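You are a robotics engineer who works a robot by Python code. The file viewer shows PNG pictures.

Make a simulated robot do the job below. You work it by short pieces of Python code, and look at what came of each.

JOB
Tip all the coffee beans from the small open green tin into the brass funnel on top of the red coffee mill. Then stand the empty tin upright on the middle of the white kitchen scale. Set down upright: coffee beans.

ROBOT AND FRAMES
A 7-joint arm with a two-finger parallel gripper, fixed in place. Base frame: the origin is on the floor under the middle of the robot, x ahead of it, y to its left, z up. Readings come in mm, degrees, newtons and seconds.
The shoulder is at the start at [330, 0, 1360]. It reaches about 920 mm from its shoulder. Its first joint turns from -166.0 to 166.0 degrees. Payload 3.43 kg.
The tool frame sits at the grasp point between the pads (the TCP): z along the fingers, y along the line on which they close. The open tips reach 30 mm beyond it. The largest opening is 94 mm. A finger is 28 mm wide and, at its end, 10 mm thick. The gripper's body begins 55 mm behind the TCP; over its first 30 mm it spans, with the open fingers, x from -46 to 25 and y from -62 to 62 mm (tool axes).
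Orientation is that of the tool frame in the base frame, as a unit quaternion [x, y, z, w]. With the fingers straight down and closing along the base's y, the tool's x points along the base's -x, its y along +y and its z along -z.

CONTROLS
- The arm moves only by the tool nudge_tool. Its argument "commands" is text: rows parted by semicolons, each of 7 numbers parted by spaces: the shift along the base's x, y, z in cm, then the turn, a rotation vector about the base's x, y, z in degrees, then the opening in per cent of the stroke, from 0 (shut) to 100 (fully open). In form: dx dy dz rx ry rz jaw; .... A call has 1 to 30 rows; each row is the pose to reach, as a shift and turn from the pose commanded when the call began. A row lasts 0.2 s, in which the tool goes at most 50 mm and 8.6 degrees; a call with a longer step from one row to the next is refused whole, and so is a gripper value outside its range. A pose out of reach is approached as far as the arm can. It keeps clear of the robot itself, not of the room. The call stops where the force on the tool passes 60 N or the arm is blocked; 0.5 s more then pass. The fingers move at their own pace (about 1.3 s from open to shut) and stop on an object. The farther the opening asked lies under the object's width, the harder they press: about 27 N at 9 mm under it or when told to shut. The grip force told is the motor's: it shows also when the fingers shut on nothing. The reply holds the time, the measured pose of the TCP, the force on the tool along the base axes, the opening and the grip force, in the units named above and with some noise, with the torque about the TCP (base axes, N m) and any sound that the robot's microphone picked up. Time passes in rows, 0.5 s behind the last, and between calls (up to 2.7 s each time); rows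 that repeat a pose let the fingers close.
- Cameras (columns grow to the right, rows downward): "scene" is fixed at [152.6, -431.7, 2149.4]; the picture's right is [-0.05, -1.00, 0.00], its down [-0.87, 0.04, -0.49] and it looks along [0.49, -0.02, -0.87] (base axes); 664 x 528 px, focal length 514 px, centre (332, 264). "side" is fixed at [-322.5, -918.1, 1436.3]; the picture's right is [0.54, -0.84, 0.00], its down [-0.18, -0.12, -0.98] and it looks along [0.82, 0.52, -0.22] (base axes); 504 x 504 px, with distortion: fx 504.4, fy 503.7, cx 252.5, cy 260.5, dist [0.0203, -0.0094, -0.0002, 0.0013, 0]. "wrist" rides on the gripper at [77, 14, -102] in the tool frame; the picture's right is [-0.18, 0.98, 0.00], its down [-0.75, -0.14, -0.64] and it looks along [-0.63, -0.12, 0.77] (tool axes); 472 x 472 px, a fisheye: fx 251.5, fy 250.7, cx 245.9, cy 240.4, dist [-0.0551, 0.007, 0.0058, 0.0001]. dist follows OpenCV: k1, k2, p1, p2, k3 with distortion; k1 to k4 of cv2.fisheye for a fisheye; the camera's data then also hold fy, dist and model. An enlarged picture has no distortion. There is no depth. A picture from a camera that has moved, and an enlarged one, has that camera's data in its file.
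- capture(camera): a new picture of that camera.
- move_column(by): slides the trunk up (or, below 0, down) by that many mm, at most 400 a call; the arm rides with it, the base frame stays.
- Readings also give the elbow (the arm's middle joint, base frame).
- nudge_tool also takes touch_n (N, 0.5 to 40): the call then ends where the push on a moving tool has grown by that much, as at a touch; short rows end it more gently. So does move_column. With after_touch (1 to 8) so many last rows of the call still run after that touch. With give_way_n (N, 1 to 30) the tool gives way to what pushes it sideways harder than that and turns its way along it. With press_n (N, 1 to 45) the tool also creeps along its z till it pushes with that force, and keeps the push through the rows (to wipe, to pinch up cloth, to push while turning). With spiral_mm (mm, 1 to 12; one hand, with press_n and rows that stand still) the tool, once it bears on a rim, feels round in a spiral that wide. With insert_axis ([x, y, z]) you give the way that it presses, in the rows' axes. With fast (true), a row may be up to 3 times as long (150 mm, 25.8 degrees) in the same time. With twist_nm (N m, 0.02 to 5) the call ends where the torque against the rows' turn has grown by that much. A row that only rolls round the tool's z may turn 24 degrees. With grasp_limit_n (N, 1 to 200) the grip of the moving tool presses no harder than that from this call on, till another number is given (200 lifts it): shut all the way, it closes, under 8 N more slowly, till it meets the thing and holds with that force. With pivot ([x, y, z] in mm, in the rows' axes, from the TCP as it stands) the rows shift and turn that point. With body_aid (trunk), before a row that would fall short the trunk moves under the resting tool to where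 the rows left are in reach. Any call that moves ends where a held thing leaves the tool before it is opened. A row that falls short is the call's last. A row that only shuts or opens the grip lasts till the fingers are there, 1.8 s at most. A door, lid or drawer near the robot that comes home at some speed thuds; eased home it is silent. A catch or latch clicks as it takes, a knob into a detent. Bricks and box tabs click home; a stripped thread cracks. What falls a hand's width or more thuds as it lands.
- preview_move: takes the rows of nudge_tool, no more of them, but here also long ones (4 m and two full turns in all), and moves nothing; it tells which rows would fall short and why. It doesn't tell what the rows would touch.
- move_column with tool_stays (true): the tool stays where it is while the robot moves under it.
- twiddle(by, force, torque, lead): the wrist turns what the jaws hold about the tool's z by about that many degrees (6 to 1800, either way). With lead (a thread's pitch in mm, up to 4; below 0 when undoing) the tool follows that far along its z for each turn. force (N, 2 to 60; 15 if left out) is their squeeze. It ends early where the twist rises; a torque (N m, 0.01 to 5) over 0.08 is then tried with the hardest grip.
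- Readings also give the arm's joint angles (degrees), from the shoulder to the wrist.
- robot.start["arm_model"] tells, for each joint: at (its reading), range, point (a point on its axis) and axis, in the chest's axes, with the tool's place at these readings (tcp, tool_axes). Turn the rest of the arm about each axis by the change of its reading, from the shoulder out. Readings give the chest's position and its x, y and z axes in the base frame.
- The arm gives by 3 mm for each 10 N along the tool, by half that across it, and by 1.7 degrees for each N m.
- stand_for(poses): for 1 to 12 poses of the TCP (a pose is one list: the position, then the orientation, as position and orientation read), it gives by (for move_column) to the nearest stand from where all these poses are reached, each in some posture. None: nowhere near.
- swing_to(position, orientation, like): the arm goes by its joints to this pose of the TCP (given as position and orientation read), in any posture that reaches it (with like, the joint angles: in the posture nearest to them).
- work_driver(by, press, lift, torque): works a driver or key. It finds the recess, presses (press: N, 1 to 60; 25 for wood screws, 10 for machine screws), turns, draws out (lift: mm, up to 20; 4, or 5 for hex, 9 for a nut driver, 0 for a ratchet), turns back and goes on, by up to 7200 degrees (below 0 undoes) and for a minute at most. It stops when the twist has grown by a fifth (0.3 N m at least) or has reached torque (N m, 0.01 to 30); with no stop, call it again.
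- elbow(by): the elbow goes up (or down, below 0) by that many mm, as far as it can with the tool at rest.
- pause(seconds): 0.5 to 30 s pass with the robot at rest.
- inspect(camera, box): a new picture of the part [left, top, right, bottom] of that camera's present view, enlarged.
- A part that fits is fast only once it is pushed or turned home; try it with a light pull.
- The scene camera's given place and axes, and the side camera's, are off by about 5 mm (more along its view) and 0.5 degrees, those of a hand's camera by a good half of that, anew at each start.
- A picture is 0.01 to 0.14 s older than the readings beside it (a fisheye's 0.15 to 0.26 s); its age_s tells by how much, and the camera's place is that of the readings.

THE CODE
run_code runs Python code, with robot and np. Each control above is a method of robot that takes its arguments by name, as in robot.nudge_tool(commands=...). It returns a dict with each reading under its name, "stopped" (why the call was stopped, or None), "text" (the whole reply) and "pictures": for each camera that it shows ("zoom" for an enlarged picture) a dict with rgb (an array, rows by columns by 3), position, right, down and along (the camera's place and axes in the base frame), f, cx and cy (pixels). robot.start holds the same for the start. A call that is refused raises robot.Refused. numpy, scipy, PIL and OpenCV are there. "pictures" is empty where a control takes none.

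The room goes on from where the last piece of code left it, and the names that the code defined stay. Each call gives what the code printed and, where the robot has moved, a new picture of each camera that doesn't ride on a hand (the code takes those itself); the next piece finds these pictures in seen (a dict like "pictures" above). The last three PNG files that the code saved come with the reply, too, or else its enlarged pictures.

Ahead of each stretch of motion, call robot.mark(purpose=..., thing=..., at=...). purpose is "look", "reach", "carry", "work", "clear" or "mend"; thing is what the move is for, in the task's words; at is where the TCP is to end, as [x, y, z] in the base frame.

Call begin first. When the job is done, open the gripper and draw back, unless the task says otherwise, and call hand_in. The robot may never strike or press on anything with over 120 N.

Request:
begin()

```text
The code runs in /workdir/runs/start0.
time_s: 0.0
position: [339.2, -228.4, 1509.8]
orientation: [0.0, 1.0, 0.0, 0.0]
wrist_force: [0.5, 0.0, 0.1]
wrist_torque: [-0.03, 0.01, -0.04]
gripper_width: 94.0
grasp_force: 0.0
joint angles: [15.8, 119.5, 28.9, 125.0, 26.5, 109.9, 9.1]
elbow: [620.2, -101.6, 1571.0]
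trunk travel left (down, up): [-555.0, 55.0]
chest position: [329.5, -0.4, 1359.1]
chest axes: [[1.0, 0.0004, -0.0001], [-0.0004, 1.0, 0.0], [0.0001, 0.0, 1.0]]
at 0 s; pictures: scene, side
```

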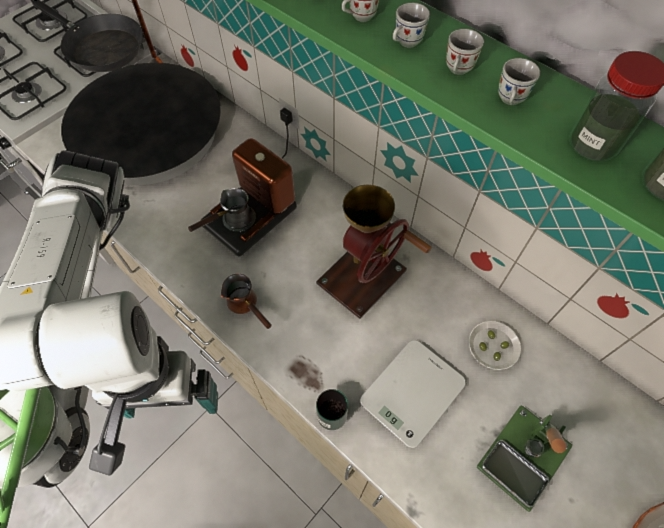

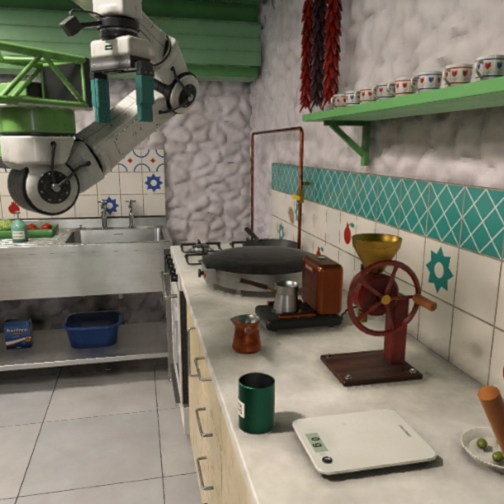

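```python
from PIL import Image
import json
print({k:v for k,v in robot.start.items() if k not in('pictures',)})
for c,p in robot.start['pictures'].items(): print(c,{k:v for k,v in p.items() if k!='rgb'})
def save(p,name):
    Image.fromarray(p['rgb']).save(name)
Z={}
def zoom(cam,box,name):
    r=robot.inspect(camera=cam,box=box); p=r['pictures']['zoom']; save(p,name+'.png'); Z[name]=p
    print(name,p['rgb'].shape,{k:v for k,v in p.items() if k!='rgb'}); return p
zoom('scene',[292,370,372,450],'s_tin')
zoom('side',[216,362,296,442],'d_tin')
zoom('scene',[300,175,450,325],'s_mill')
```

```text
{'stopped': None, 'text': 'time_s: 0.0\nposition: [339.2, -228.4, 1509.8]\norientation: [0.0, 1.0, 0.0, 0.0]\nwrist_force: [0.5, 0.0, 0.1]\nwrist_torque: [-0.03, 0.01, -0.04]\ngripper_width: 94.0\ngrasp_force: 0.0\njoint angles: [15.8, 119.5, 28.9, 125.0, 26.5, 109.9, 9.1]\nelbow: [620.2, -101.6, 1571.0]\ntrunk travel left (down, up): [-555.0, 55.0]\nchest position: [329.5, -0.4, 1359.1]\nchest axes: [[1.0, 0.0004, -0.0001], [-0.0004, 1.0, 0.0], [0.0001, 0.0, 1.0]]', 'time_s': 0.0, 'position': [339.2, -228.4, 1509.8], 'orientation': [0.0, 1.0, 0.0, 0.0], 'wrist_force': [0.5, 0.0, 0.1], 'wrist_torque': [-0.03, 0.01, -0.04], 'gripper_width': 94.0, 'grasp_force': 0.0, 'joint angles': [15.8, 119.5, 28.9, 125.0, 26.5, 109.9, 9.1], 'elbow': [620.2, -101.6, 1571.0], 'trunk travel left (down, up)': [-555.0, 55.0], 'chest position': [329.5, -0.4, 1359.1], 'chest axes': [[1.0, 0.0004, -0.0001], [-0.0004, 1.0, 0.0], [0.0001, 0.0, 1.0]], 'arm_model': {'at': [15.78, 119.52, 28.87, 125.05, 26.55, 109.93, 9.06], 'range': [[-164.0, 164.0], [-66.0, 124.0], [-147.0, 147.0], [2.0, 147.0], [-164.0, 164.0], [-115.0, 115.0], [-172.0, 172.0]], 'point': [[-0.2, 0.0, 100.3], [-0.2, 0.0, 0.3], [93.0, -26.3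, 55.1], [289.9, -100.8, 211.7], [206.1, -131.2, 279.1], [8.6, -228.2, 355.4], [8.6, -228.2, 285.4]], 'axis': [[0.0001, 0.0, -1.0], [-0.272, -0.9623, 0.0], [0.8373, -0.2367, 0.4929], [-0.0092, -0.9074, -0.4201], [-0.9284, -0.1484, 0.3408], [0.1579, -0.9875, 0.0], [0.0001, 0.0, -1.0]], 'slides': [False, False, False, False, False, False, False], 'tcp': [8.7, -228.2, 150.4], 'tool_axes': [[-1.0, -0.0004, -0.0001], [-0.0004, 1.0, 0.0], [0.0001, 0.0, -1.0]]}}
scene {'position': array([ 152.6, -431.7, 2149.4]), 'right': array([-0.048 , -0.9988,  0.    ]), 'down': array([-0.8691,  0.0418, -0.4929]), 'along': array([ 0.4923, -0.0237, -0.8701]), 'f': 513.9, 'cx': 332.0, 'cy': 264.0, 'age_s': 0.065}
wrist {'position': array([ 261.6, -213.1, 1612.5]), 'right': array([ 0.183 ,  0.9832, -0.0011]), 'down': array([ 0.7535, -0.1394,  0.6425]), 'along': array([ 0.6315, -0.1185, -0.7663]), 'f': 251.5, 'cx': 245.9, 'cy': 240.4, 'fy': 250.7, 'dist': array([-0.0551,  0.007 ,  0.0058,  0.0001]), 'model': 'fisheye', 'age_s': 0.254}
side {'position': array([-322.5, -918.1, 1436.3]), 'right': array([ 0.5369, -0.8436,  0.    ]), 'down': array([-0.1846, -0.1175, -0.9758]), 'along': array([ 0.8232,  0.5239, -0.2188]), 'f': 504.4, 'cx': 252.5, 'cy': 260.5, 'fy': 503.7, 'dist': array([ 0.0203, -0.0094, -0.0002,  0.0013,  0.    ]), 'model': 'radial', 'age_s': 0.052}
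s_tin (528, 664, 3) {'position': array([ 152.6, -431.7, 2149.4]), 'right': array([-0.048 , -0.9988,  0.    ]), 'down': array([-0.8691,  0.0418, -0.4929]), 'along': array([ 0.4923, -0.0237, -0.8701]), 'f': 3391.6, 'cx': 332.0, 'cy': -699.6, 'age_s': 0.065}
d_tin (504, 504, 3) {'position': array([-322.5, -918.1, 1436.3]), 'right': array([ 0.5369, -0.8436,  0.    ]), 'down': array([-0.1846, -0.1175, -0.9758]), 'along': array([ 0.8232,  0.5239, -0.2188]), 'f': 3178.5, 'cx': 230.1, 'cy': -639.4, 'age_s': 0.052}
s_mill (528, 664, 3) {'position': array([ 152.6, -431.7, 2149.4]), 'right': array([-0.048 , -0.9988,  0.    ]), 'down': array([-0.8691,  0.0418, -0.4929]), 'along': array([ 0.4923, -0.0237, -0.8701]), 'f': 1808.9, 'cx': 180.6, 'cy': 313.3, 'age_s': 0.065}
at 0 s; pictures: s_tin.png, d_tin.png, s_mill.png
```

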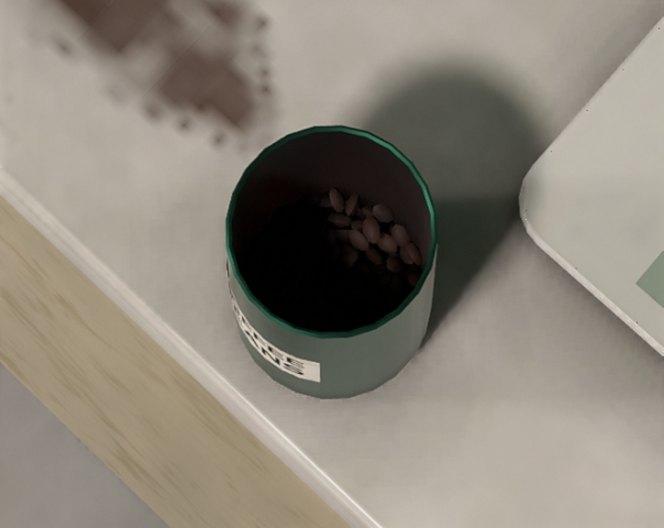

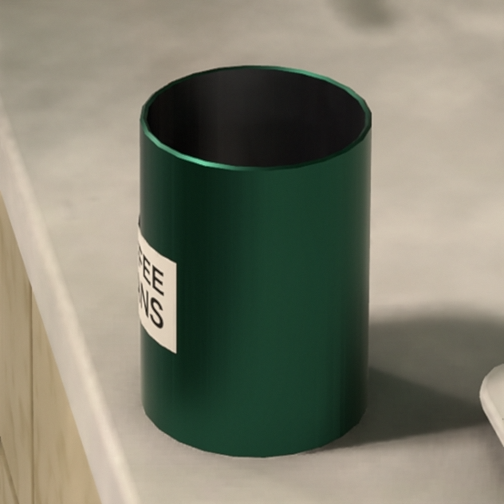

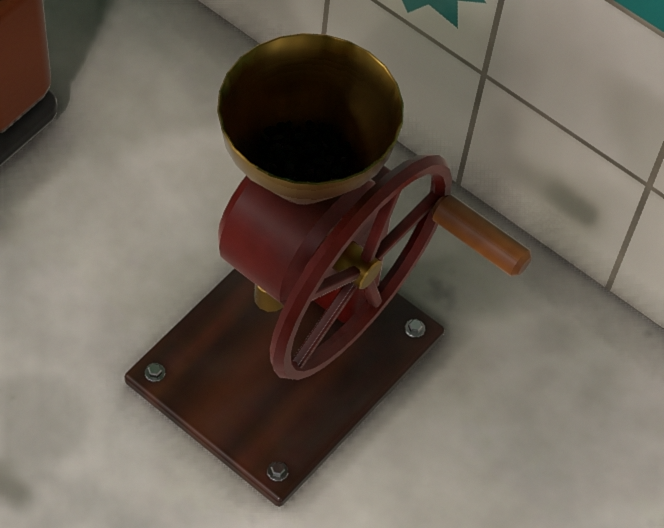

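```python
zoom('side',[300,225,460,385],'d_mill')
zoom('side',[285,370,445,504],'d_scale')
zoom('scene',[350,330,480,460],'s_scale')
```

```text
d_mill (504, 504, 3) {'position': array([-322.5, -918.1, 1436.3]), 'right': array([ 0.5369, -0.8436,  0.    ]), 'down': array([-0.1846, -0.1175, -0.9758]), 'along': array([ 0.8232,  0.5239, -0.2188]), 'f': 1588.4, 'cx': -148.0, 'cy': 111.9, 'age_s': 0.052}
d_scale (504, 504, 3) {'position': array([-322.5, -918.1, 1436.3]), 'right': array([ 0.5369, -0.8436,  0.    ]), 'down': array([-0.1846, -0.1175, -0.9758]), 'along': array([ 0.8232,  0.5239, -0.2188]), 'f': 1595.0, 'cx': -101.9, 'cy': -304.7, 'age_s': 0.052}
s_scale (528, 664, 3) {'position': array([ 152.6, -431.7, 2149.4]), 'right': array([-0.048 , -0.9988,  0.    ]), 'down': array([-0.8691,  0.0418, -0.4929]), 'along': array([ 0.4923, -0.0237, -0.8701]), 'f': 2087.2, 'cx': -5.1, 'cy': -268.1, 'age_s': 0.065}
at 0 s; pictures: d_mill.png, d_scale.png, s_scale.png
```

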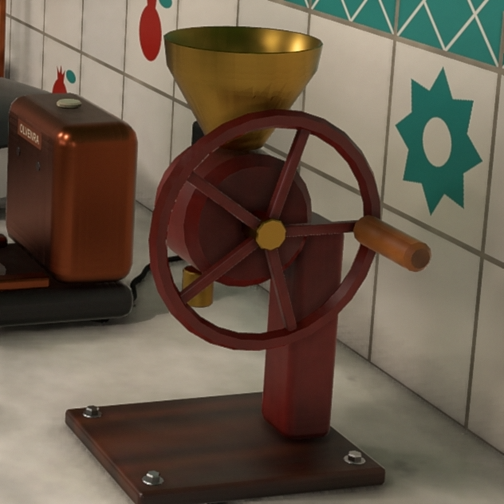

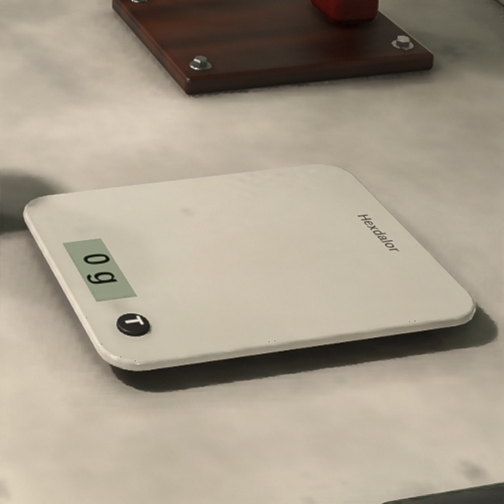

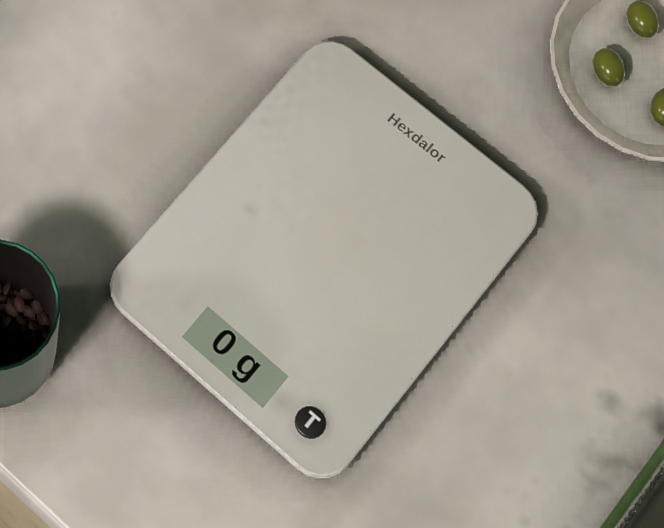

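```python
zoom('side',[336,210,420,294],'d_fun')
zoom('scene',[325,168,413,256],'s_fun')
w=robot.capture(camera='wrist')['pictures']['wrist']; Image.fromarray(w['rgb']).resize((944,944),Image.LANCZOS).save('w0.png'); Z['w0']=w
```

```text
d_fun (504, 504, 3) {'position': array([-322.5, -918.1, 1436.3]), 'right': array([ 0.5369, -0.8436,  0.    ]), 'down': array([-0.1846, -0.1175, -0.9758]), 'along': array([ 0.8232,  0.5239, -0.2188]), 'f': 3026.0, 'cx': -498.9, 'cy': 303.0, 'age_s': 0.052}
s_fun (528, 664, 3) {'position': array([ 152.6, -431.7, 2149.4]), 'right': array([-0.048 , -0.9988,  0.    ]), 'down': array([-0.8691,  0.0418, -0.4929]), 'along': array([ 0.4923, -0.0237, -0.8701]), 'f': 3083.3, 'cx': 110.0, 'cy': 576.0, 'age_s': 0.065}
at 0 s; pictures: d_fun.png, s_fun.png, w0.png
```

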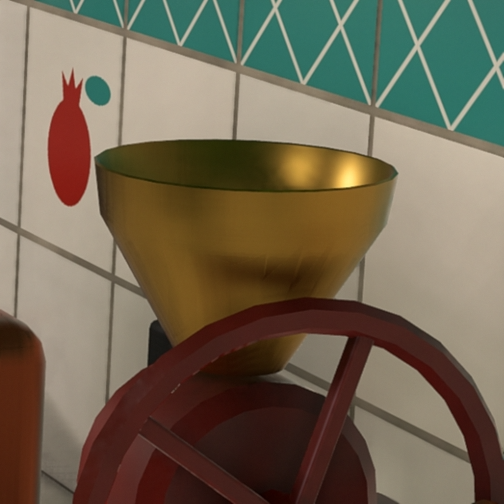

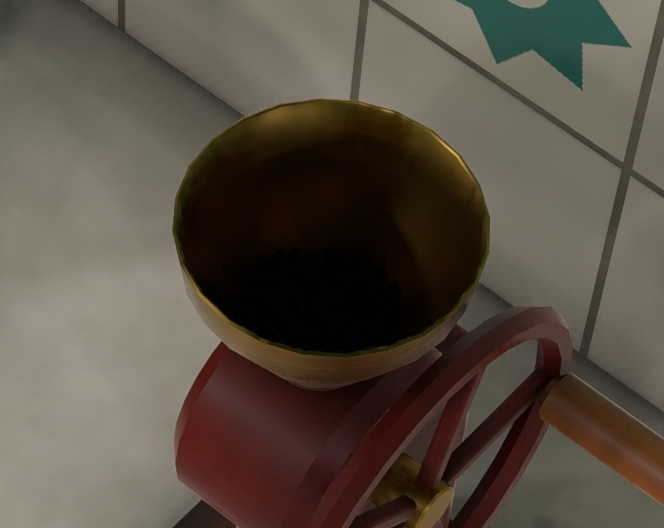

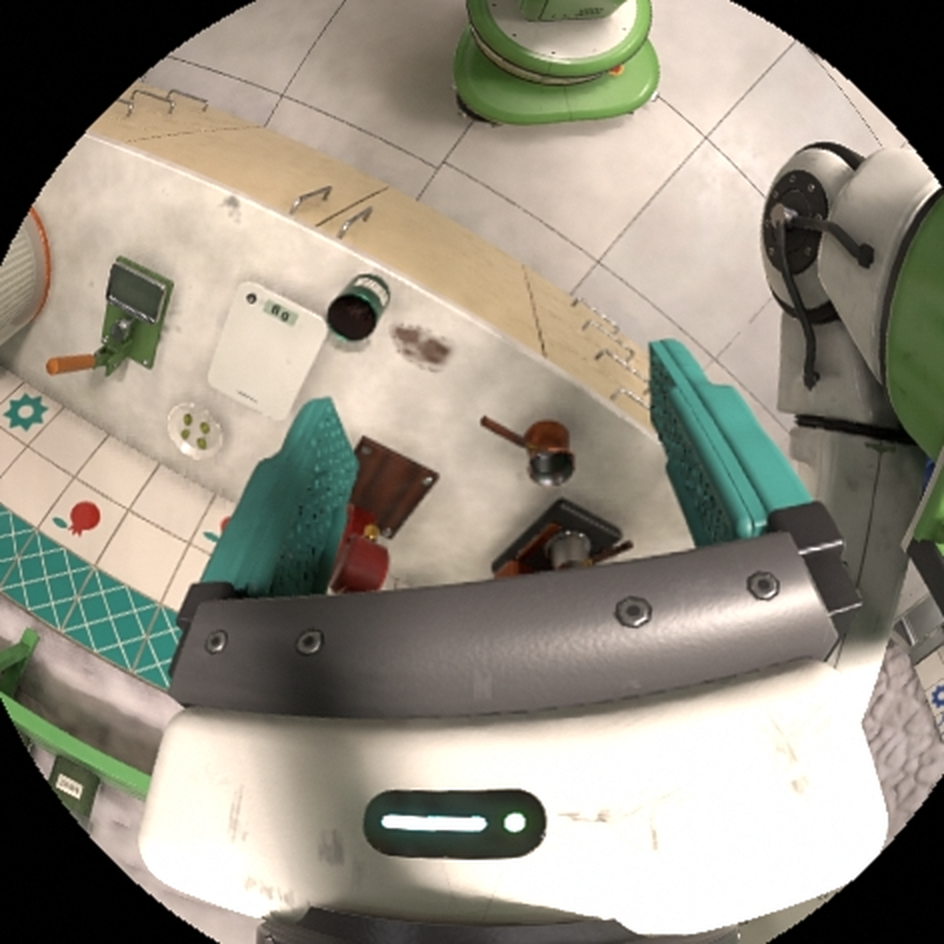

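```python
zoom('wrist',[140,115,220,195],'w_tin')
zoom('wrist',[90,130,180,220],'w_scale')
zoom('wrist',[155,210,245,300],'w_mill')
def ray(p,u,v):
    d=p['along']+p['right']*(u-p['cx'])/p['f']+p['down']*(v-p['cy'])/p.get('fy',p['f'])
    return np.array(p['position'],float),d/np.linalg.norm(d)
def proj(p,X):
    d=np.asarray(X,float)-p['position']
    z=d@p['along']
    return np.stack([p['cx']+p['f']*(d@p['right'])/z,p['cy']+p.get('fy',p['f'])*(d@p['down'])/z],-1)
def tri(*obs):
    A=np.zeros((3,3));b=np.zeros(3);R=[]
    for n,u,v in obs:
        o,d=ray(Z[n],u,v);M=np.eye(3)-np.outer(d,d);A+=M;b+=M@o;R.append((o,M))
    X=np.linalg.solve(A,b)
    return X.round(1),[round(float(np.linalg.norm(M@(X-o))),1) for o,M in R]
def onz(n,u,v,z):
    o,d=ray(Z[n],u,v);return o+d*(z-o[2])/d[2]
print('tin top',tri(('s_tin',332,231),('d_tin',256,117)))
print('fun top',tri(('s_fun',331,227),('d_fun',247,165)))
print('T',tri(('s_scale',310,421),('d_scale',133,323)))
print('bolt',tri(('s_mill',277,471),('d_mill',152,477)))
print('bolt',tri(('s_mill',154,371),('d_mill',91,409)))
print('bolt',tri(('s_mill',415,327),('d_mill',355,456)))
```

```text
w_tin (472, 472, 3) {'position': array([ 261.6, -213.1, 1612.5]), 'right': array([ 0.183 ,  0.9832, -0.0011]), 'down': array([ 0.7535, -0.1394,  0.6425]), 'along': array([ 0.6315, -0.1185, -0.7663]), 'f': 1121.7, 'cx': 580.2, 'cy': 678.4, 'age_s': 0.254}
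w_scale (472, 472, 3) {'position': array([ 261.6, -213.1, 1612.5]), 'right': array([ 0.183 ,  0.9832, -0.0011]), 'down': array([ 0.7535, -0.1394,  0.6425]), 'along': array([ 0.6315, -0.1185, -0.7663]), 'f': 869.9, 'cx': 706.8, 'cy': 523.4, 'age_s': 0.254}
w_mill (472, 472, 3) {'position': array([ 261.6, -213.1, 1612.5]), 'right': array([ 0.183 ,  0.9832, -0.0011]), 'down': array([ 0.7535, -0.1394,  0.6425]), 'along': array([ 0.6315, -0.1185, -0.7663]), 'f': 1220.7, 'cx': 476.4, 'cy': 157.8, 'age_s': 0.254}
tin top (array([ 441.9, -443.8,  997.5]), [2.4, 2.4])
fun top (array([ 812.6, -542.1, 1232.1]), [2.5, 2.5])
T (array([ 386. , -619.7,  923.5]), [3.2, 3.2])
bolt (array([ 707.7, -527.4,  920.6]), [3.4, 3.4])
bolt (array([ 795.2, -439.5,  922. ]), [3.3, 3.3])
bolt (array([ 824.9, -643.2,  920.4]), [3.7, 3.7])
at 0 s; pictures: w_tin.png, w_scale.png, w_mill.png
```

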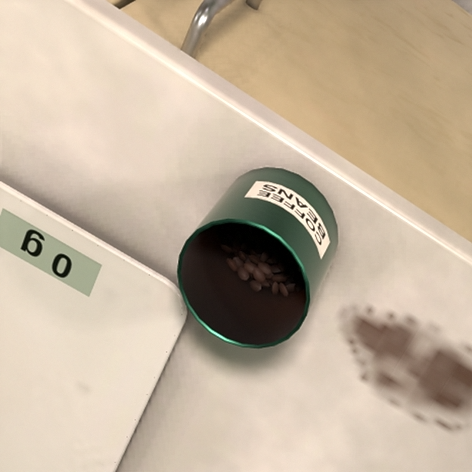

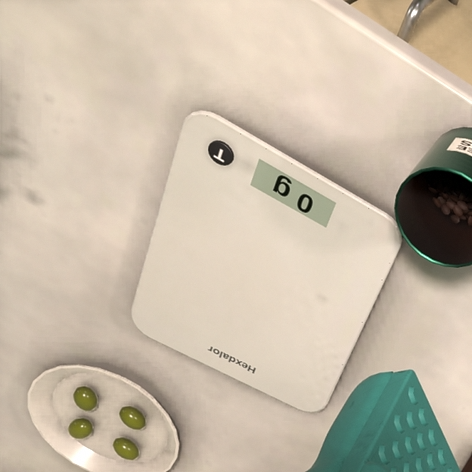

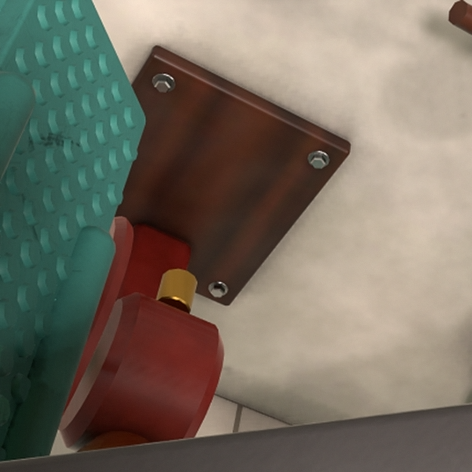

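```python
from scipy.optimize import least_squares
from scipy.spatial.transform import Rotation as Rot
zoom('side',[80,50,170,140],'d_grip')
zoom('scene',[150,345,240,435],'s_grip')
zoom('side',[280,0,504,224],'d_shelf')
pts={
'T':[('s_scale',310,421),('d_scale',133,323),('w_scale',221,153.5)],
'ft':[('s_scale',207,307),('d_scale',101,238),('w_scale',327,228)],
'nt':[('s_scale',182,338),('d_scale',63,243),('w_scale',336,202)],
'fT':[('s_scale',288,376),('d_scale',136,296),('w_scale',251,186)],
'nT':[('s_scale',263,407),('d_scale',96,301),('w_scale',259,159)],
'b1':[('s_mill',277,470),('d_mill',152,476),('w_mill',163,85)],
'b2':[('s_mill',154,371),('d_mill',91,408),('w_mill',318,161)],
'b3':[('s_mill',415,327),('d_mill',355,455)],
'tin':[('s_tin',332,231),('d_tin',256,116),('w_tin',244,284)],
'fun':[('s_fun',331,225),('d_fun',247,164)],
}
for k,v in pts.items(): print(k,*tri(*v))
cams='sdw'
def corr(p,x):
    R=Rot.from_rotvec(np.radians(x[3:6])).as_matrix();q=dict(p)
    q['position']=p['position']+x[:3]
    for a in('right','down','along'):q[a]=R@p[a]
    return q
def BA(pts,cams,sig):
    names=list(pts);nc=len(cams)
    X0=np.concatenate([np.zeros(6*nc)]+[tri(*pts[k])[0] for k in names])
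    def res(x):
        r=[]
        for i,c in enumerate(cams):
            s=sig[c]; r+=list(x[6*i:6*i+3]/(3.5*s))+list(x[6*i+3:6*i+6]/(0.3*s))
        for j,k in enumerate(names):
            X=x[6*nc+3*j:6*nc+3*j+3]
            for n,u,v in pts[k]:
                i=cams.index(n[0]);p=corr(Z[n],x[6*i:6*i+6])
                r+=list((proj(p,X)-[u,v])/1.0)
        return np.array(r)
    s=least_squares(res,X0)
    return {c:s.x[6*i:6*i+6] for i,c in enumerate(cams)},{k:s.x[6*nc+3*j:6*nc+3*j+3] for j,k in enumerate(names)},s
C,P,s=BA(pts,cams,{'s':1,'d':1,'w':0.6})
np.set_printoptions(precision=2,suppress=True)
print(C,P,s.cost)
```

```text
d_grip (504, 504, 3) {'position': array([-322.5, -918.1, 1436.3]), 'right': array([ 0.5369, -0.8436,  0.    ]), 'down': array([-0.1846, -0.1175, -0.9758]), 'along': array([ 0.8232,  0.5239, -0.2188]), 'f': 2829.2, 'cx': 965.9, 'cy': 1178.6, 'age_s': 0.052}
s_grip (528, 664, 3) {'position': array([ 152.6, -431.7, 2149.4]), 'right': array([-0.048 , -0.9988,  0.    ]), 'down': array([-0.8691,  0.0418, -0.4929]), 'along': array([ 0.4923, -0.0237, -0.8701]), 'f': 3014.8, 'cx': 1135.7, 'cy': -475.2, 'age_s': 0.065}
d_shelf (504, 504, 3) {'position': array([-322.5, -918.1, 1436.3]), 'right': array([ 0.5369, -0.8436,  0.    ]), 'down': array([-0.1846, -0.1175, -0.9758]), 'along': array([ 0.8232,  0.5239, -0.2188]), 'f': 1138.8, 'cx': -60.9, 'cy': 585.8, 'age_s': 0.052}
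T [ 393.4 -618.6  919.2] [6.6, 5.2, 7.5]
ft [ 461.9 -566.4  917.6] [7.2, 4.6, 8.2]
nt [ 444.3 -550.   917.7] [6.9, 4.3, 7.6]
fT [ 419.7 -609.   917.9] [7.0, 5.6, 8.3]
nT [ 402.5 -592.5  918.2] [6.7, 5.4, 7.6]
b1 [ 716.6 -525.3  919.1] [7.2, 5.3, 8.6]
b2 [ 802.9 -436.9  921.2] [7.2, 4.6, 8.2]
b3 [ 824.5 -643.1  921.3] [3.6, 3.6]
tin [ 448.9 -441.1  994.3] [6.5, 3.8, 6.9]
fun [ 813.2 -542.1 1232.4] [2.6, 2.6]
{'s': array([ 1.53,  2.43,  0.79,  0.2 , -0.32,  0.06]), 'd': array([ 1.02, -1.51,  1.25, -0.3 , -0.28,  0.06]), 'w': array([-0.92, -0.33, -0.74,  0.15,  0.15, -0.12])} {'T': array([ 397.26, -616.35,  918.96]), 'ft': array([ 465.84, -564.24,  917.45]), 'nt': array([ 448.27, -547.85,  917.59]), 'fT': array([ 423.51, -606.72,  917.62]), 'nT': array([ 406.42, -590.28,  917.96]), 'b1': array([ 721.2 , -523.37,  919.18]), 'b2': array([ 808.27, -434.76,  920.85]), 'b3': array([ 837.89, -640.01,  920.25]), 'tin': array([ 452.73, -438.82,  994.44]), 'fun': array([ 822.76, -538.21, 1234.78])} 7.910558812518608
at 0 s; pictures: d_grip.png, s_grip.png, d_shelf.png
```

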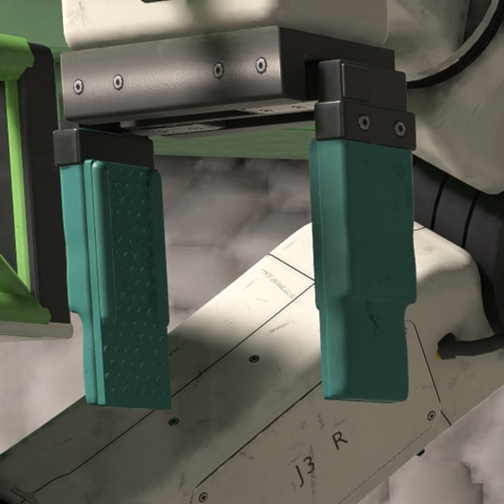

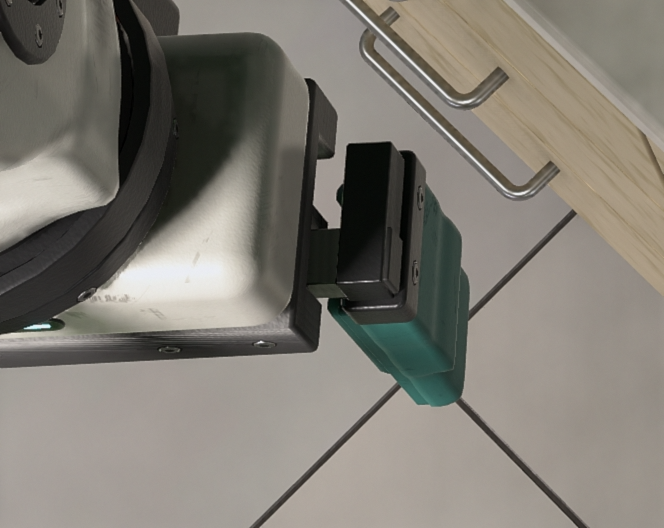

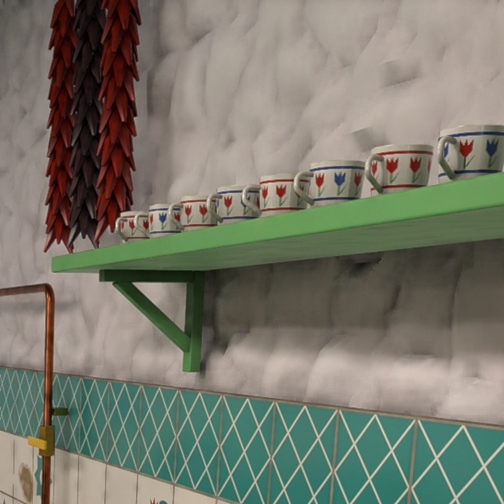

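```python
Z['s0']=robot.start['pictures']['scene'];Z['d0']=robot.start['pictures']['side']
def ZC(n): return corr(Z[n],C[n[0]])
def onzc(n,u,v,z):
    o,d=ray(ZC(n),u,v);return o+d*(z-o[2])/d[2]
def size(n,px,X):
    p=ZC(n);return px*((X-p['position'])@p['along'])/p['f']
print('tin dia',size('s_tin',438-226,P['tin']),size('d_tin',372-140,P['tin']))
print('fun dia',size('s_fun',490-173,P['fun']),size('d_fun',398-95,P['fun']))
# tin bottom
for z in (895,900,905):
    print(z,onzc('d_tin',254,457,z),onzc('s_tin',330,398,z),onzc('w_tin',290,170,z))
print('scale corners')
for n,cs in (('s_scale',[(328,32),(546,210),(323,490),(102,288)]),):
    cc=np.array([onzc(n,u,v,917.5) for u,v in cs]);print(cc,cc.mean(0),np.linalg.norm(cc-np.roll(cc,1,0),axis=1))
print('edge',[onzc('s_tin',u,v,900) for u,v in [(0,185),(370,528)]],[onzc('s0',u,v,900) for u,v in [(112,237),(415,524)]])
print('wall',[onzc('s_mill',u,v,900) for u,v in [(205,5),(460,185),(664,327)]])
# finger tips
for n in('d_grip','s_grip'):
    print(n,proj(ZC(n),np.array([[339.2+a,-228.4+b,1479.8] for a in(-14,14) for b in(47,-47,-57)])), proj(Z[n],np.array([[339.2+a,-228.4+b,1479.8] for a in(-14,14) for b in(47,-47,-57)])))
# shelf front top edge as the meet of two planes
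def plane(n,a,b):
    o,d1=ray(ZC(n),*a);o,d2=ray(ZC(n),*b);N=np.cross(d1,d2);N/=np.linalg.norm(N);return N,N@o
N1,c1=plane('s0',(250,0),(664,237));N2,c2=plane('d_shelf',(53,257),(504,173))
for y in(-800,-500,-200):
    print(np.linalg.solve(np.array([N1,N2,[0,1,0]]),[c1,c2,y]))
```

```text
tin dia 71.9573826709226 71.95853323102266
fun dia 116.03887997995449 118.7906385521741
895 [ 428.3  -454.55  895.  ] [ 418.68 -436.24  895.  ] [ 422.67 -421.5   895.  ]
900 [ 421.39 -458.83  900.  ] [ 417.63 -436.21  900.  ] [ 421.54 -420.05  900.  ]
905 [ 414.48 -463.12  905.  ] [ 416.58 -436.18  905.  ] [ 420.41 -418.6   905.  ]
scale corners
[[ 633.07 -656.74  917.5 ]
 [ 513.32 -773.16  917.5 ]
 [ 359.89 -619.24  917.5 ]
 [ 479.35 -503.21  917.5 ]] [ 496.41 -638.08  917.5 ] [217.26 167.01 217.33 166.54]
edge [array([ 499.96, -317.91,  900.  ]), array([ 372.53, -448.19,  900.  ])] [array([992.02, 174.12, 900.  ]), array([ 211.29, -607.73,  900.  ])]
wall [array([1183.04, -494.52,  900.  ]), array([ 981.83, -695.62,  900.  ]), array([ 839.28, -840.22,  900.  ])]
d_grip [[113.39 407.42]
 [325.07 401.25]
 [349.03 400.56]
 [180.12 411.23]
 [389.99 405.43]
 [413.71 404.78]] [[114.52 405.46]
 [326.55 397.53]
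 [350.54 396.63]
 [181.16 408.89]
 [391.37 401.35]
 [415.12 400.5 ]]
s_grip [[-17.5  417.57]
 [412.42 396.8 ]
 [458.01 394.6 ]
 [  0.39 290.9 ]
 [421.43 270.91]
 [466.08 268.79]] [[-41.16 392.81]
 [389.15 372.05]
 [434.76 369.85]
 [-23.14 266.48]
 [398.35 246.56]
 [443.03 244.45]]
[ 616.95 -800.   1551.39]
[ 905.98 -500.   1551.22]
[1195.02 -200.   1551.06]
at 0 s; pictures: none, as the robot has not moved
```

```python
am=robot.start['arm_model'];chest=np.array(robot.start['chest position'])
def fk(q,chest=chest):
    R=np.eye(3);t=np.zeros(3);J=[]
    for i in range(7):
        p=np.array(am['point'][i]);a=np.array(am['axis'][i]);a=a/np.linalg.norm(a)
        J.append((R@p+t+chest,R@a))
        Ri=Rot.from_rotvec(a*np.radians(q[i]-am['at'][i])).as_matrix()
        t=t+R@(p-Ri@p);R=R@Ri
    return R@np.array(am['tcp'])+t+chest,R@np.array(am['tool_axes']).T,J
lim=np.array(am['range'])
def ik(p,R,q0,chest=chest):
    def res(q):
        pp,RR,_=fk(q,chest)
        return np.r_[(pp-p),Rot.from_matrix(RR@R.T).as_rotvec()*300,(q-q0)*0.03]
    s=least_squares(res,np.clip(q0,lim[:,0]+.01,lim[:,1]-.01),bounds=(lim[:,0],lim[:,1]));return s.x,np.linalg.norm(s.fun[:6])
up=np.array([0,0,1.]);nn=np.array([1,-1,0])/2**.5;uu=np.array([1,1,0])/2**.5
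def Rside(yaw,pitch,camup=True):
    h=np.array([np.cos(np.radians(yaw)),np.sin(np.radians(yaw)),0]);p=np.radians(pitch)
    z=h*np.cos(p)-up*np.sin(p);x=(up*np.cos(p)+h*np.sin(p))*(1 if camup else -1)
    return np.stack([x,np.cross(z,x),z],1)
cur_p=np.array(robot.start['position']);cur_R=Rot.from_quat(robot.start['orientation']).as_matrix()
def rows(path,p0=None,R0=None):
    p0=cur_p if p0 is None else p0;R0=cur_R if R0 is None else R0
    return '; '.join(' '.join('%.3f'%v for v in np.r_[(p-p0)/10,Rot.from_matrix(R@R0.T).as_rotvec(degrees=True),j]) for p,R,j in path)
def slerp(R0,R1,s): return Rot.from_rotvec(Rot.from_matrix(R1@R0.T).as_rotvec()*s).as_matrix()@R0
tin=np.array([452.7,-438.8,955.])
for yaw,pitch,cu in[(-45,15,True),(-20,15,True),(-70,15,True),(-45,30,False)]:
    Rg=Rside(yaw,pitch,cu);pre=tin-Rg[:,2]*100
    path=[(cur_p+(pre-cur_p)*s,slerp(cur_R,Rg,s),100) for s in np.linspace(0,1,21)[1:]]+[(tin,Rg,100)]
    print(yaw,pitch,cu,Rot.from_matrix(Rg@cur_R.T).as_rotvec(degrees=True))
    q=np.array(am['at'])
    for i,(p,R,j) in enumerate(path):
        q,e=ik(p,R,q)
        if i%4==3 or i==20:print(q.round(0),round(e,1),fk(q)[2][3][0].round(0))
    print(robot.preview_move(commands=rows(path))['text'])
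```

```text
-45 15 True [-85.39  35.37 111.28]
[ -9. 124.  35. 147.  43.  73.   3.] 10.2 [ 619.   24. 1592.]
[  2. 124.  63. 147.  71.  63. -25.] 114.7 [ 626.  -42. 1581.]
[ 28.  56.  96. 147. 164. 115. -44.] 127.1 [ 583. -177. 1150.]
[  52.   95.  147.  147.  164.  115. -138.] 53.5 [ 541. -307. 1361.]
[  52.   80.  147.  124.  164.  115. -157.] 71.4 [ 533. -297. 1261.]
[  51.   78.  147.  113.  164.  114. -155.] 50.5 [ 535. -291. 1250.]
would fall short: row 4, 5, 6, 7, 8, 9, 10, 11, 12, 13, 14, 15, 16, 17, 18, 19, 20, 21 (row 4: joint 4 at its end (1 is at the shoulder); short by 14.0 mm and 4.0 degrees; another posture of the arm reaches the last pose; with body_aid the robot looks for a place from which the rows are in reach)
-20 15 True [-99.37  17.52 129.5 ]
[ -3. 124.  36. 147.  47.  78.  -7.] 15.2 [ 621.   -8. 1592.]
[ 20. 124.  69. 147.  81.  80. -49.] 111.5 [ 600. -134. 1578.]
[ 36.  83. 120. 147. 164. 115. -86.] 95.5 [ 606. -242. 1295.]
[  71.  103.  147.  145.  127.  115. -166.] 10.0 [ 427. -356. 1415.]
[  71.   84.  143.  110.  125.  115. -172.] 57.1 [ 430. -352. 1288.]
[  60.   80.  147.  107.  139.  115. -172.] 11.1 [ 494. -321. 1263.]
would fall short: row 4, 5, 6, 7, 8, 9, 10, 11, 12, 13, 14, 15, 16, 17, 18, 19, 20, 21 (row 4: joint 4 at its end (1 is at the shoulder); short by 17.0 mm and 5.0 degrees; another posture of the arm reaches the last pose; with body_aid the robot looks for a place from which the rows are in reach)
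-70 15 True [-70.48  49.35  91.86]
[-14. 124.  36. 147.  38.  70.  12.] 1.8 [ 616.   49. 1592.]
[-13. 124.  62. 147.  57.  50.   4.] 98.2 [ 627.   36. 1582.]
[ -1. 115. 123. 147. 164.  26. -68.] 117.2 [ 674.  -24. 1499.]
[-64.  31. 147. 147. 164.  55.   6.] 77.1 [ 421.  139. 1026.]
[-66.  32. 147. 131. 164.  32.  -7.] 130.4 [ 418.  147. 1029.]
[-67.  17. 147. 114. 164.  25.   3.] 96.2 [378.  63. 995.]
would fall short: row 4, 5, 6, 7, 8, 9, 10, 11, 12, 13, 14, 15, 16, 17, 18, 19, 20, 21 (row 4: joint 4 at its end (1 is at the shoulder); short by 7.0 mm and 2.0 degrees; another posture of the arm reaches the last pose; with body_aid the robot looks for a place from which the rows are in reach)
-45 30 False [-23.51 -56.77 -40.73]
[ 20. 114.  40. 142.  42. 107.  12.] 0.0 [ 629. -136. 1535.]
[ 32. 104.  60. 147.  64. 115.  13.] 42.5 [ 613. -217. 1468.]
[ 40.  98.  92. 147.  98. 115.  18.] 68.7 [ 587. -264. 1411.]
[ 43.  91. 128. 147. 141. 115.  19.] 31.9 [ 579. -276. 1341.]
[ 47.  82. 147. 135. 164. 115.  23.] 7.2 [ 561. -282. 1279.]
[ 45.  83. 147. 119. 164. 100.  28.] 21.7 [ 572. -273. 1282.]
would fall short: row 6, 7, 8, 9, 10, 11, 12, 13, 14, 15, 16, 17, 18, 19, 20, 21 (row 6: joint 4, 6 at its end (1 is at the shoulder); short by 23.0 mm and 3.0 degrees; another posture of the arm reaches the last pose; with body_aid the robot looks for a place from which the rows are in reach)
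at 0 s; pictures: scene, side
```

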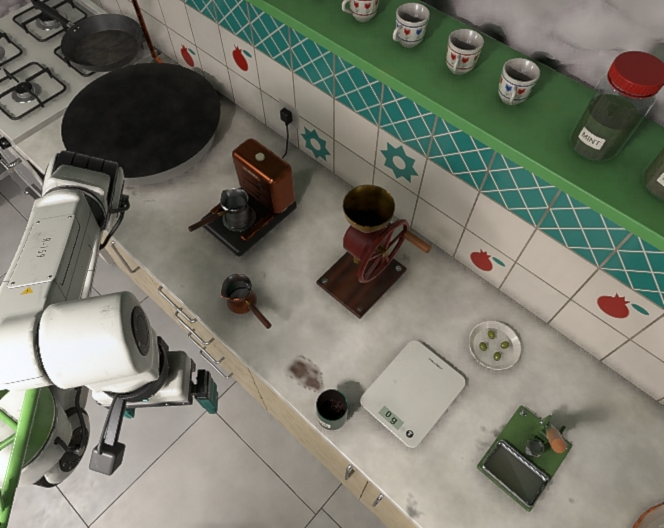

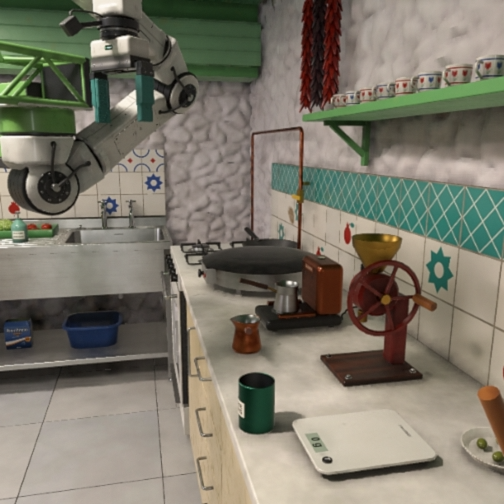

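```python
rng=np.random.default_rng(0)
F=np.array([822.8,-538.2,1235.]);SC=np.array([496.4,-638.1,917.5]);T0=np.array([452.7,-438.8,900.])
def sols(p,R,n=60,chest=chest):
    out=[]
    for i in range(n):
        q,e=ik(p,R,rng.uniform(lim[:,0],lim[:,1]),chest)
        if e<1 and all(np.abs(q-o).max()>25 for o in out):out.append(q)
    return out
def mk(yaw,pitch,cu,sgn,yawp,gh=55,back=6):
    Rg=Rside(yaw,pitch,cu);h=np.array([np.cos(np.radians(yaw)),np.sin(np.radians(yaw)),0])
    off=up*gh-h*back
    g=T0+off;pre=g-Rg[:,2]*90
    Ry=Rot.from_euler('z',yawp-yaw,degrees=True).as_matrix();hp=Ry@h;d=np.cross(up,hp)*sgn
    def pose(th,a,hg):
        Rt=Rot.from_rotvec(np.cross(up,d)*np.radians(th)).as_matrix()
        L=F-d*a+up*hg
        return L+Rt@(Ry@off-(up*95+d*36)),Rt@Ry@Rg
    K=[(pre,Rg),(g,Rg),(g+up*150,Rg),pose(30,60,120),pose(60,30,70),pose(90,20,30),pose(125,15,20),pose(90,20,30),pose(30,60,120),(SC+off+up*100,Rg),(SC+off,Rg)]
    return K
def follow(K,q,n=4,chest=chest):
    Q=[q];E=0
    for (p0,R0),(p1,R1) in zip(K,K[1:]):
        for s in np.linspace(0,1,n+1)[1:]:
            q,e=ik(p0+(p1-p0)*s,slerp(R0,R1,s),q,chest);E=max(E,e)
        Q.append(q)
    return np.array(Q),E
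q0=np.array(am['at'])
def swingdev(q0,q1):
    ps=np.array([fk(q0+(q1-q0)*s)[0] for s in np.linspace(0,1,21)]);a=ps[-1]-ps[0]
    t=np.clip((ps-ps[0])@a/(a@a),0,1);return np.linalg.norm(ps-ps[0]-t[:,None]*a,axis=1).max().round(),ps[:,2].min().round()
for yaw,pitch,cu in[(-45,15,True),(-70,15,True),(-60,30,False)]:
    K=mk(yaw,pitch,cu,1,-45)
    print('==',yaw,pitch,cu)
    for q in sorted(sols(*K[0],n=40),key=lambda q:np.abs(q-q0).sum()):
        print(q.round(0),'elb',fk(q)[2][3][0].round(0),'sw',swingdev(q0,q),[round(follow(mk(yaw,pitch,cu,sg,-45),q,2)[1],1) for sg in(1,-1)])
```

```text
== -45 15 True
[ 65. -23.  33. 110. -97.  52. -77.] elb [ 261.   96. 1006.] sw (np.float64(190.0), np.float64(978.0)) [np.float64(23.6), np.float64(0.1)]
[  13.  -50.   37.  115.  -35.    3. -117.] elb [  64.   37. 1100.] sw (np.float64(241.0), np.float64(978.0)) [np.float64(90.4), np.float64(0.0)]
[  21.   46.  142.  115. -141.  115. -113.] elb [ 553. -112. 1082.] sw (np.float64(156.0), np.float64(978.0)) [np.float64(23.6), np.float64(0.3)]
[ -12.   27.  147.  112. -119.   92.  -92.] elb [ 471.   10. 1015.] sw (np.float64(176.0), np.float64(978.0)) [np.float64(23.6), np.float64(0.3)]
[ -3. -65.  52. 125. 164.   7.  64.] elb [   6.  -46. 1180.] sw (np.float64(281.0), np.float64(974.0)) [np.float64(111.7), np.float64(111.5)]
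[ 101.  -19.    9.  110. -105.   66.  -81.] elb [339.  82. 996.] sw (np.float64(159.0), np.float64(978.0)) [np.float64(23.6), np.float64(0.1)]
[  -3.   34.  132.  131.   52. -100.  103.] elb [ 516.  -20. 1037.] sw (np.float64(241.0), np.float64(978.0)) [np.float64(0.0), np.float64(0.0)]
[ 84. -22.  13. 132.  63. -60. 125.] elb [ 309.  104. 1002.] sw (np.float64(261.0), np.float64(978.0)) [np.float64(0.0), np.float64(0.0)]
[-30.  24. 147. 132.  58. -85. 113.] elb [ 447.   45. 1009.] sw (np.float64(199.0), np.float64(978.0)) [np.float64(0.0), np.float64(0.0)]
[113. -21.  -8. 132.  62. -71. 120.] elb [372.  85. 999.] sw (np.float64(271.0), np.float64(978.0)) [np.float64(0.0), np.float64(0.1)]
[ 151.   84. -147.  132.  118.   45.  122.] elb [  21. -197. 1288.] sw (np.float64(350.0), np.float64(978.0)) [np.float64(93.0), np.float64(97.2)]
[145. -24. -30. 132.  59. -83. 114.] elb [ 437.   52. 1006.] sw (np.float64(279.0), np.float64(978.0)) [np.float64(0.0), np.float64(202.1)]
[ 162.   74. -143.  110.  -96.  -29.  -28.] elb [   5. -131. 1231.] sw (np.float64(420.0), np.float64(978.0)) [np.float64(0.0), np.float64(0.1)]
[-134.   29. -139.  110.  -91.   40.  -76.] elb [ 202.   94. 1022.] sw (np.float64(532.0), np.float64(978.0)) [np.float64(45.7), np.float64(43.7)]
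[-130.   30. -147.  132.   62.  -42.  135.] elb [ 210.  108. 1023.] sw (np.float64(638.0), np.float64(978.0)) [np.float64(0.0), np.float64(171.7)]
== -70 15 True
[  1. -52.  40. 137. 144.  46.  71.] elb [  54.  -20. 1109.] sw (np.float64(213.0), np.float64(978.0)) [np.float64(111.7), np.float64(111.5)]
[  34.   77.  147.  136.   27. -109.   57.] elb [ 611. -217. 1247.] sw (np.float64(273.0), np.float64(978.0)) [np.float64(0.0), np.float64(0.0)]
[  47.  -36.   29.  127. -164.   20.    0.] elb [ 189.  127. 1038.] sw (np.float64(300.0), np.float64(978.0)) [np.float64(23.6), np.float64(3.9)]
[-26. -66.  38. 138. 137.  69.  95.] elb [  46. -165. 1182.] sw (np.float64(219.0), np.float64(978.0)) [np.float64(111.7), np.float64(111.5)]
[ 10. -46.  25. 120. -64. -36. -89.] elb [  88.   28. 1076.] sw (np.float64(321.0), np.float64(978.0)) [np.float64(90.4), np.float64(0.0)]
[-38.  44. 144. 138.  40. -54. 114.] elb [ 526.  127. 1070.] sw (np.float64(137.0), np.float64(978.0)) [np.float64(0.0), np.float64(0.0)]
[  97.  -32.   -2.  120. -120.   28.  -65.] elb [ 350.  166. 1026.] sw (np.float64(205.0), np.float64(978.0)) [np.float64(23.6), np.float64(3.9)]
[-30. -66.  23. 120. -59. -71. -61.] elb [  56. -177. 1177.] sw (np.float64(446.0), np.float64(941.0)) [np.float64(90.4), np.float64(0.0)]
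[ 88. -33. -15. 132.   7. -26. 164.] elb [ 333.  172. 1029.] sw (np.float64(198.0), np.float64(978.0)) [np.float64(0.1), np.float64(202.1)]
[114. -36. -26. 136.  28. -37. 136.] elb [ 423.  168. 1040.] sw (np.float64(204.0), np.float64(978.0)) [np.float64(0.1), np.float64(202.1)]
[ 127.  -37.  -17.  120. -116.   42.  -83.] elb [ 455.  149. 1042.] sw (np.float64(152.0), np.float64(978.0)) [np.float64(23.6), np.float64(4.0)]
[159. -50. -39. 138.  42. -66. 102.] elb [ 587.   75. 1101.] sw (np.float64(246.0), np.float64(978.0)) [np.float64(188.3), np.float64(202.1)]
[-155.   42. -143.  134.  164.   29.   41.] elb [ 115.   74. 1064.] sw (np.float64(670.0), np.float64(978.0)) [np.float64(131.5), np.float64(139.3)]
== -60 30 False
[ 20. -40.  31. 136.  -5. -44.  28.] elb [ 122.   54. 1054.] sw (np.float64(245.0), np.float64(1000.0)) [np.float64(0.0), np.float64(0.0)]
[  4. -51.  34. 134. -18. -42.  53.] elb [  61.   -3. 1101.] sw (np.float64(272.0), np.float64(1000.0)) [np.float64(0.0), np.float64(0.0)]
[ 82. -23.  -5. 141.  16. -60. -19.] elb [ 317.  113. 1004.] sw (np.float64(226.0), np.float64(1000.0)) [np.float64(0.0), np.float64(0.0)]
[ 11.  61. 123. 140.  13. -99. -91.] elb [ 633.  -91. 1163.] sw (np.float64(232.0), np.float64(1000.0)) [np.float64(0.0), np.float64(0.0)]
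[-18.  40. 126. 141.  21. -84. -61.] elb [ 549.   37. 1060.] sw (np.float64(189.0), np.float64(1000.0)) [np.float64(0.0), np.float64(0.0)]
[-14. -66.  33. 131. -34. -45.  86.] elb [  18. -100. 1180.] sw (np.float64(329.0), np.float64(999.0)) [np.float64(0.0), np.float64(0.0)]
[-46.  28. 140. 141.  21. -73. -42.] elb [ 450.   91. 1019.] sw (np.float64(161.0), np.float64(1000.0)) [np.float64(0.0), np.float64(0.0)]
[ -18.   38.  147.  130. -141.   82.  102.] elb [ 529.   43. 1047.] sw (np.float64(194.0), np.float64(1000.0)) [np.float64(65.2), np.float64(56.8)]
[  30.   77.  128.  137.    1. -105. -117.] elb [ 622. -207. 1256.] sw (np.float64(265.0), np.float64(1000.0)) [np.float64(0.0), np.float64(0.0)]
[  58.  -25.   33.  129. -139.   53.  150.] elb [ 245.   98. 1010.] sw (np.float64(240.0), np.float64(1000.0)) [np.float64(65.2), np.float64(56.8)]
[  15.  -42.   56.  132. -152.   43. -172.] elb [  96.   31. 1071.] sw (np.float64(308.0), np.float64(1000.0)) [np.float64(450.8), np.float64(0.0)]
[155. -36. -51. 141.  21. -81. -55.] elb [ 521.   57. 1045.] sw (np.float64(228.0), np.float64(1000.0)) [np.float64(0.0), np.float64(143.1)]
[ 164.  -39.  -34.  130. -142.   83.  100.] elb [ 536.   37. 1052.] sw (np.float64(139.0), np.float64(1000.0)) [np.float64(65.2), np.float64(179.0)]
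[ 164.   68. -147.  130.  -35.  -46.   90.] elb [  17. -111. 1189.] sw (np.float64(394.0), np.float64(1000.0)) [np.float64(0.0), np.float64(0.0)]
[-164.  -65.  -33.  132. -156.  100.   65.] elb [ 633. -110. 1172.] sw (np.float64(551.0), np.float64(992.0)) [np.float64(118.1), np.float64(99.0)]
[-121.   25. -147.  129. -139.   53.  150.] elb [ 246.   98. 1010.] sw (np.float64(533.0), np.float64(993.0)) [np.float64(118.1), np.float64(99.0)]
[-164.  -66.  -56.  139.   10. -101.  -97.] elb [ 637. -121. 1187.] sw (np.float64(759.0), np.float64(937.0)) [np.float64(13.8), np.float64(13.8)]
at 0 s; pictures: none, as the robot has not moved
```

```python
def ik3(p,R,q0,j1):
    def res(q):
        pp,RR,_=fk(q)
        return np.r_[(pp-p),Rot.from_matrix(RR@R.T).as_rotvec()*300,(q[0]-j1)*0.5]
    s=least_squares(res,q0,bounds=(lim[:,0],lim[:,1]));return s.x,np.linalg.norm(s.fun[:6])
for yaw in(-55,-65,-75):
  for pitch in (15,20):
    K=mk(yaw,pitch,True,1,-45)
    for seed in([84,-22,13,132,63,-60,125],[105,-30,-15,136,35,-40,130],[125,-36,-26,136,28,-37,136],[-38,44,140,138,40,-54,114]):
        q,e=ik3(*K[0],np.array(seed,float),seed[0])
        J=fk(q)[2]
        print(yaw,pitch,q.round(0),round(e,1),'elb',J[3][0].round(0),'j6ax',J[5][1].round(2),[float(v) for v in swingdev(q0,q)])
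```

```text
-55 15 [ 84. -28.   4. 135.  48. -45. 135.] 0.0 elb [ 312.  141. 1015.] j6ax [-0.68 -0.25 -0.69] [230.0, 978.0]
-55 15 [105. -27.  -9. 136.  51. -54. 126.] 0.0 elb [ 371.  131. 1013.] j6ax [-0.61 -0.17 -0.78] [240.0, 978.0]
-55 15 [125. -29. -21. 136.  52. -64. 120.] 0.0 elb [ 425.  113. 1017.] j6ax [-0.54 -0.1  -0.84] [249.0, 978.0]
-55 15 [-33.  33. 147. 136.  51. -75. 112.] 0.6 elb [ 488.   77. 1031.] j6ax [-0.45 -0.02 -0.9 ] [173.0, 978.0]
-55 20 [ 84. -27.   2. 137.  39. -51. 142.] 0.0 elb [ 314.  131. 1011.] j6ax [-0.77 -0.28 -0.57] [227.0, 986.0]
-55 20 [105. -26. -11. 138.  42. -59. 134.] 0.0 elb [ 370.  123. 1010.] j6ax [-0.71 -0.2  -0.68] [234.0, 986.0]
-55 20 [125. -27. -24. 138.  43. -67. 126.] 0.0 elb [ 423.  106. 1014.] j6ax [-0.64 -0.12 -0.76] [241.0, 986.0]
-55 20 [-38.  31. 146. 138.  43. -74. 120.] 0.0 elb [ 470.   83. 1024.] j6ax [-0.58 -0.04 -0.82] [165.0, 986.0]
-65 15 [ 84. -32.  -8. 134.  22. -31. 153.] 0.0 elb [ 317.  165. 1025.] j6ax [-0.86 -0.27 -0.43] [204.0, 978.0]
-65 15 [105. -33. -18. 136.  34. -40. 136.] 0.0 elb [ 385.  162. 1028.] j6ax [-0.73 -0.14 -0.67] [213.0, 978.0]
-65 15 [125. -36. -27. 137.  41. -50. 123.] 0.0 elb [ 452.  144. 1038.] j6ax [-0.59 -0.04 -0.81] [224.0, 978.0]
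-65 15 [-38.  40. 146. 138.  44. -60. 114.] 0.0 elb [ 510.  115. 1055.] j6ax [-0.46  0.05 -0.89] [146.0, 978.0]
-65 20 [ 84. -30.  -9. 136.  15. -38. 160.] 0.0 elb [ 319.  155. 1021.] j6ax [-0.9  -0.29 -0.32] [208.0, 986.0]
-65 20 [105. -31. -20. 138.  24. -46. 145.] 0.0 elb [ 384.  153. 1024.] j6ax [-0.82 -0.17 -0.54] [210.0, 986.0]
-65 20 [125. -34. -31. 139.  30. -54. 132.] 0.0 elb [ 449.  138. 1035.] j6ax [-0.71 -0.05 -0.7 ] [217.0, 986.0]
-65 20 [-38.  39. 142. 140.  33. -63. 121.] 0.0 elb [ 509.  110. 1052.] j6ax [-0.59  0.05 -0.81] [147.0, 986.0]
-75 15 [ 95. -34. -23. 130.  -5. -23. 172.] 1.4 elb [ 361.  179. 1034.] j6ax [-0.96 -0.23 -0.13] [194.0, 978.0]
-75 15 [105. -36. -28. 132.   6. -26. 158.] 0.0 elb [ 396.  180. 1040.] j6ax [-0.92 -0.14 -0.37] [191.0, 978.0]
-75 15 [125. -41. -35. 136.  25. -36. 131.] 0.0 elb [ 473.  168. 1059.] j6ax [-0.69  0.02 -0.73] [199.0, 978.0]
-75 15 [-38.  47. 142. 137.  35. -47. 114.] 0.0 elb [ 542.  136. 1086.] j6ax [-0.45  0.12 -0.88] [129.0, 978.0]
-75 20 [ 98. -33. -25. 133.  -6. -32. 172.] 1.7 elb [ 369.  170. 1030.] j6ax [-0.97 -0.22 -0.13] [200.0, 986.0]
-75 20 [105. -34. -30. 134.  -2. -34. 165.] 0.0 elb [ 394.  171. 1035.] j6ax [-0.95 -0.16 -0.25] [196.0, 986.0]
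-75 20 [125. -40. -38. 137.  13. -41. 142.] 0.0 elb [ 471.  161. 1055.] j6ax [-0.81  0.   -0.58] [194.0, 986.0]
-75 20 [-38.  46. 137. 139.  23. -49. 123.] 0.0 elb [ 541.  133. 1083.] j6ax [-0.61  0.13 -0.78] [131.0, 986.0]
at 0 s; pictures: none, as the robot has not moved
```

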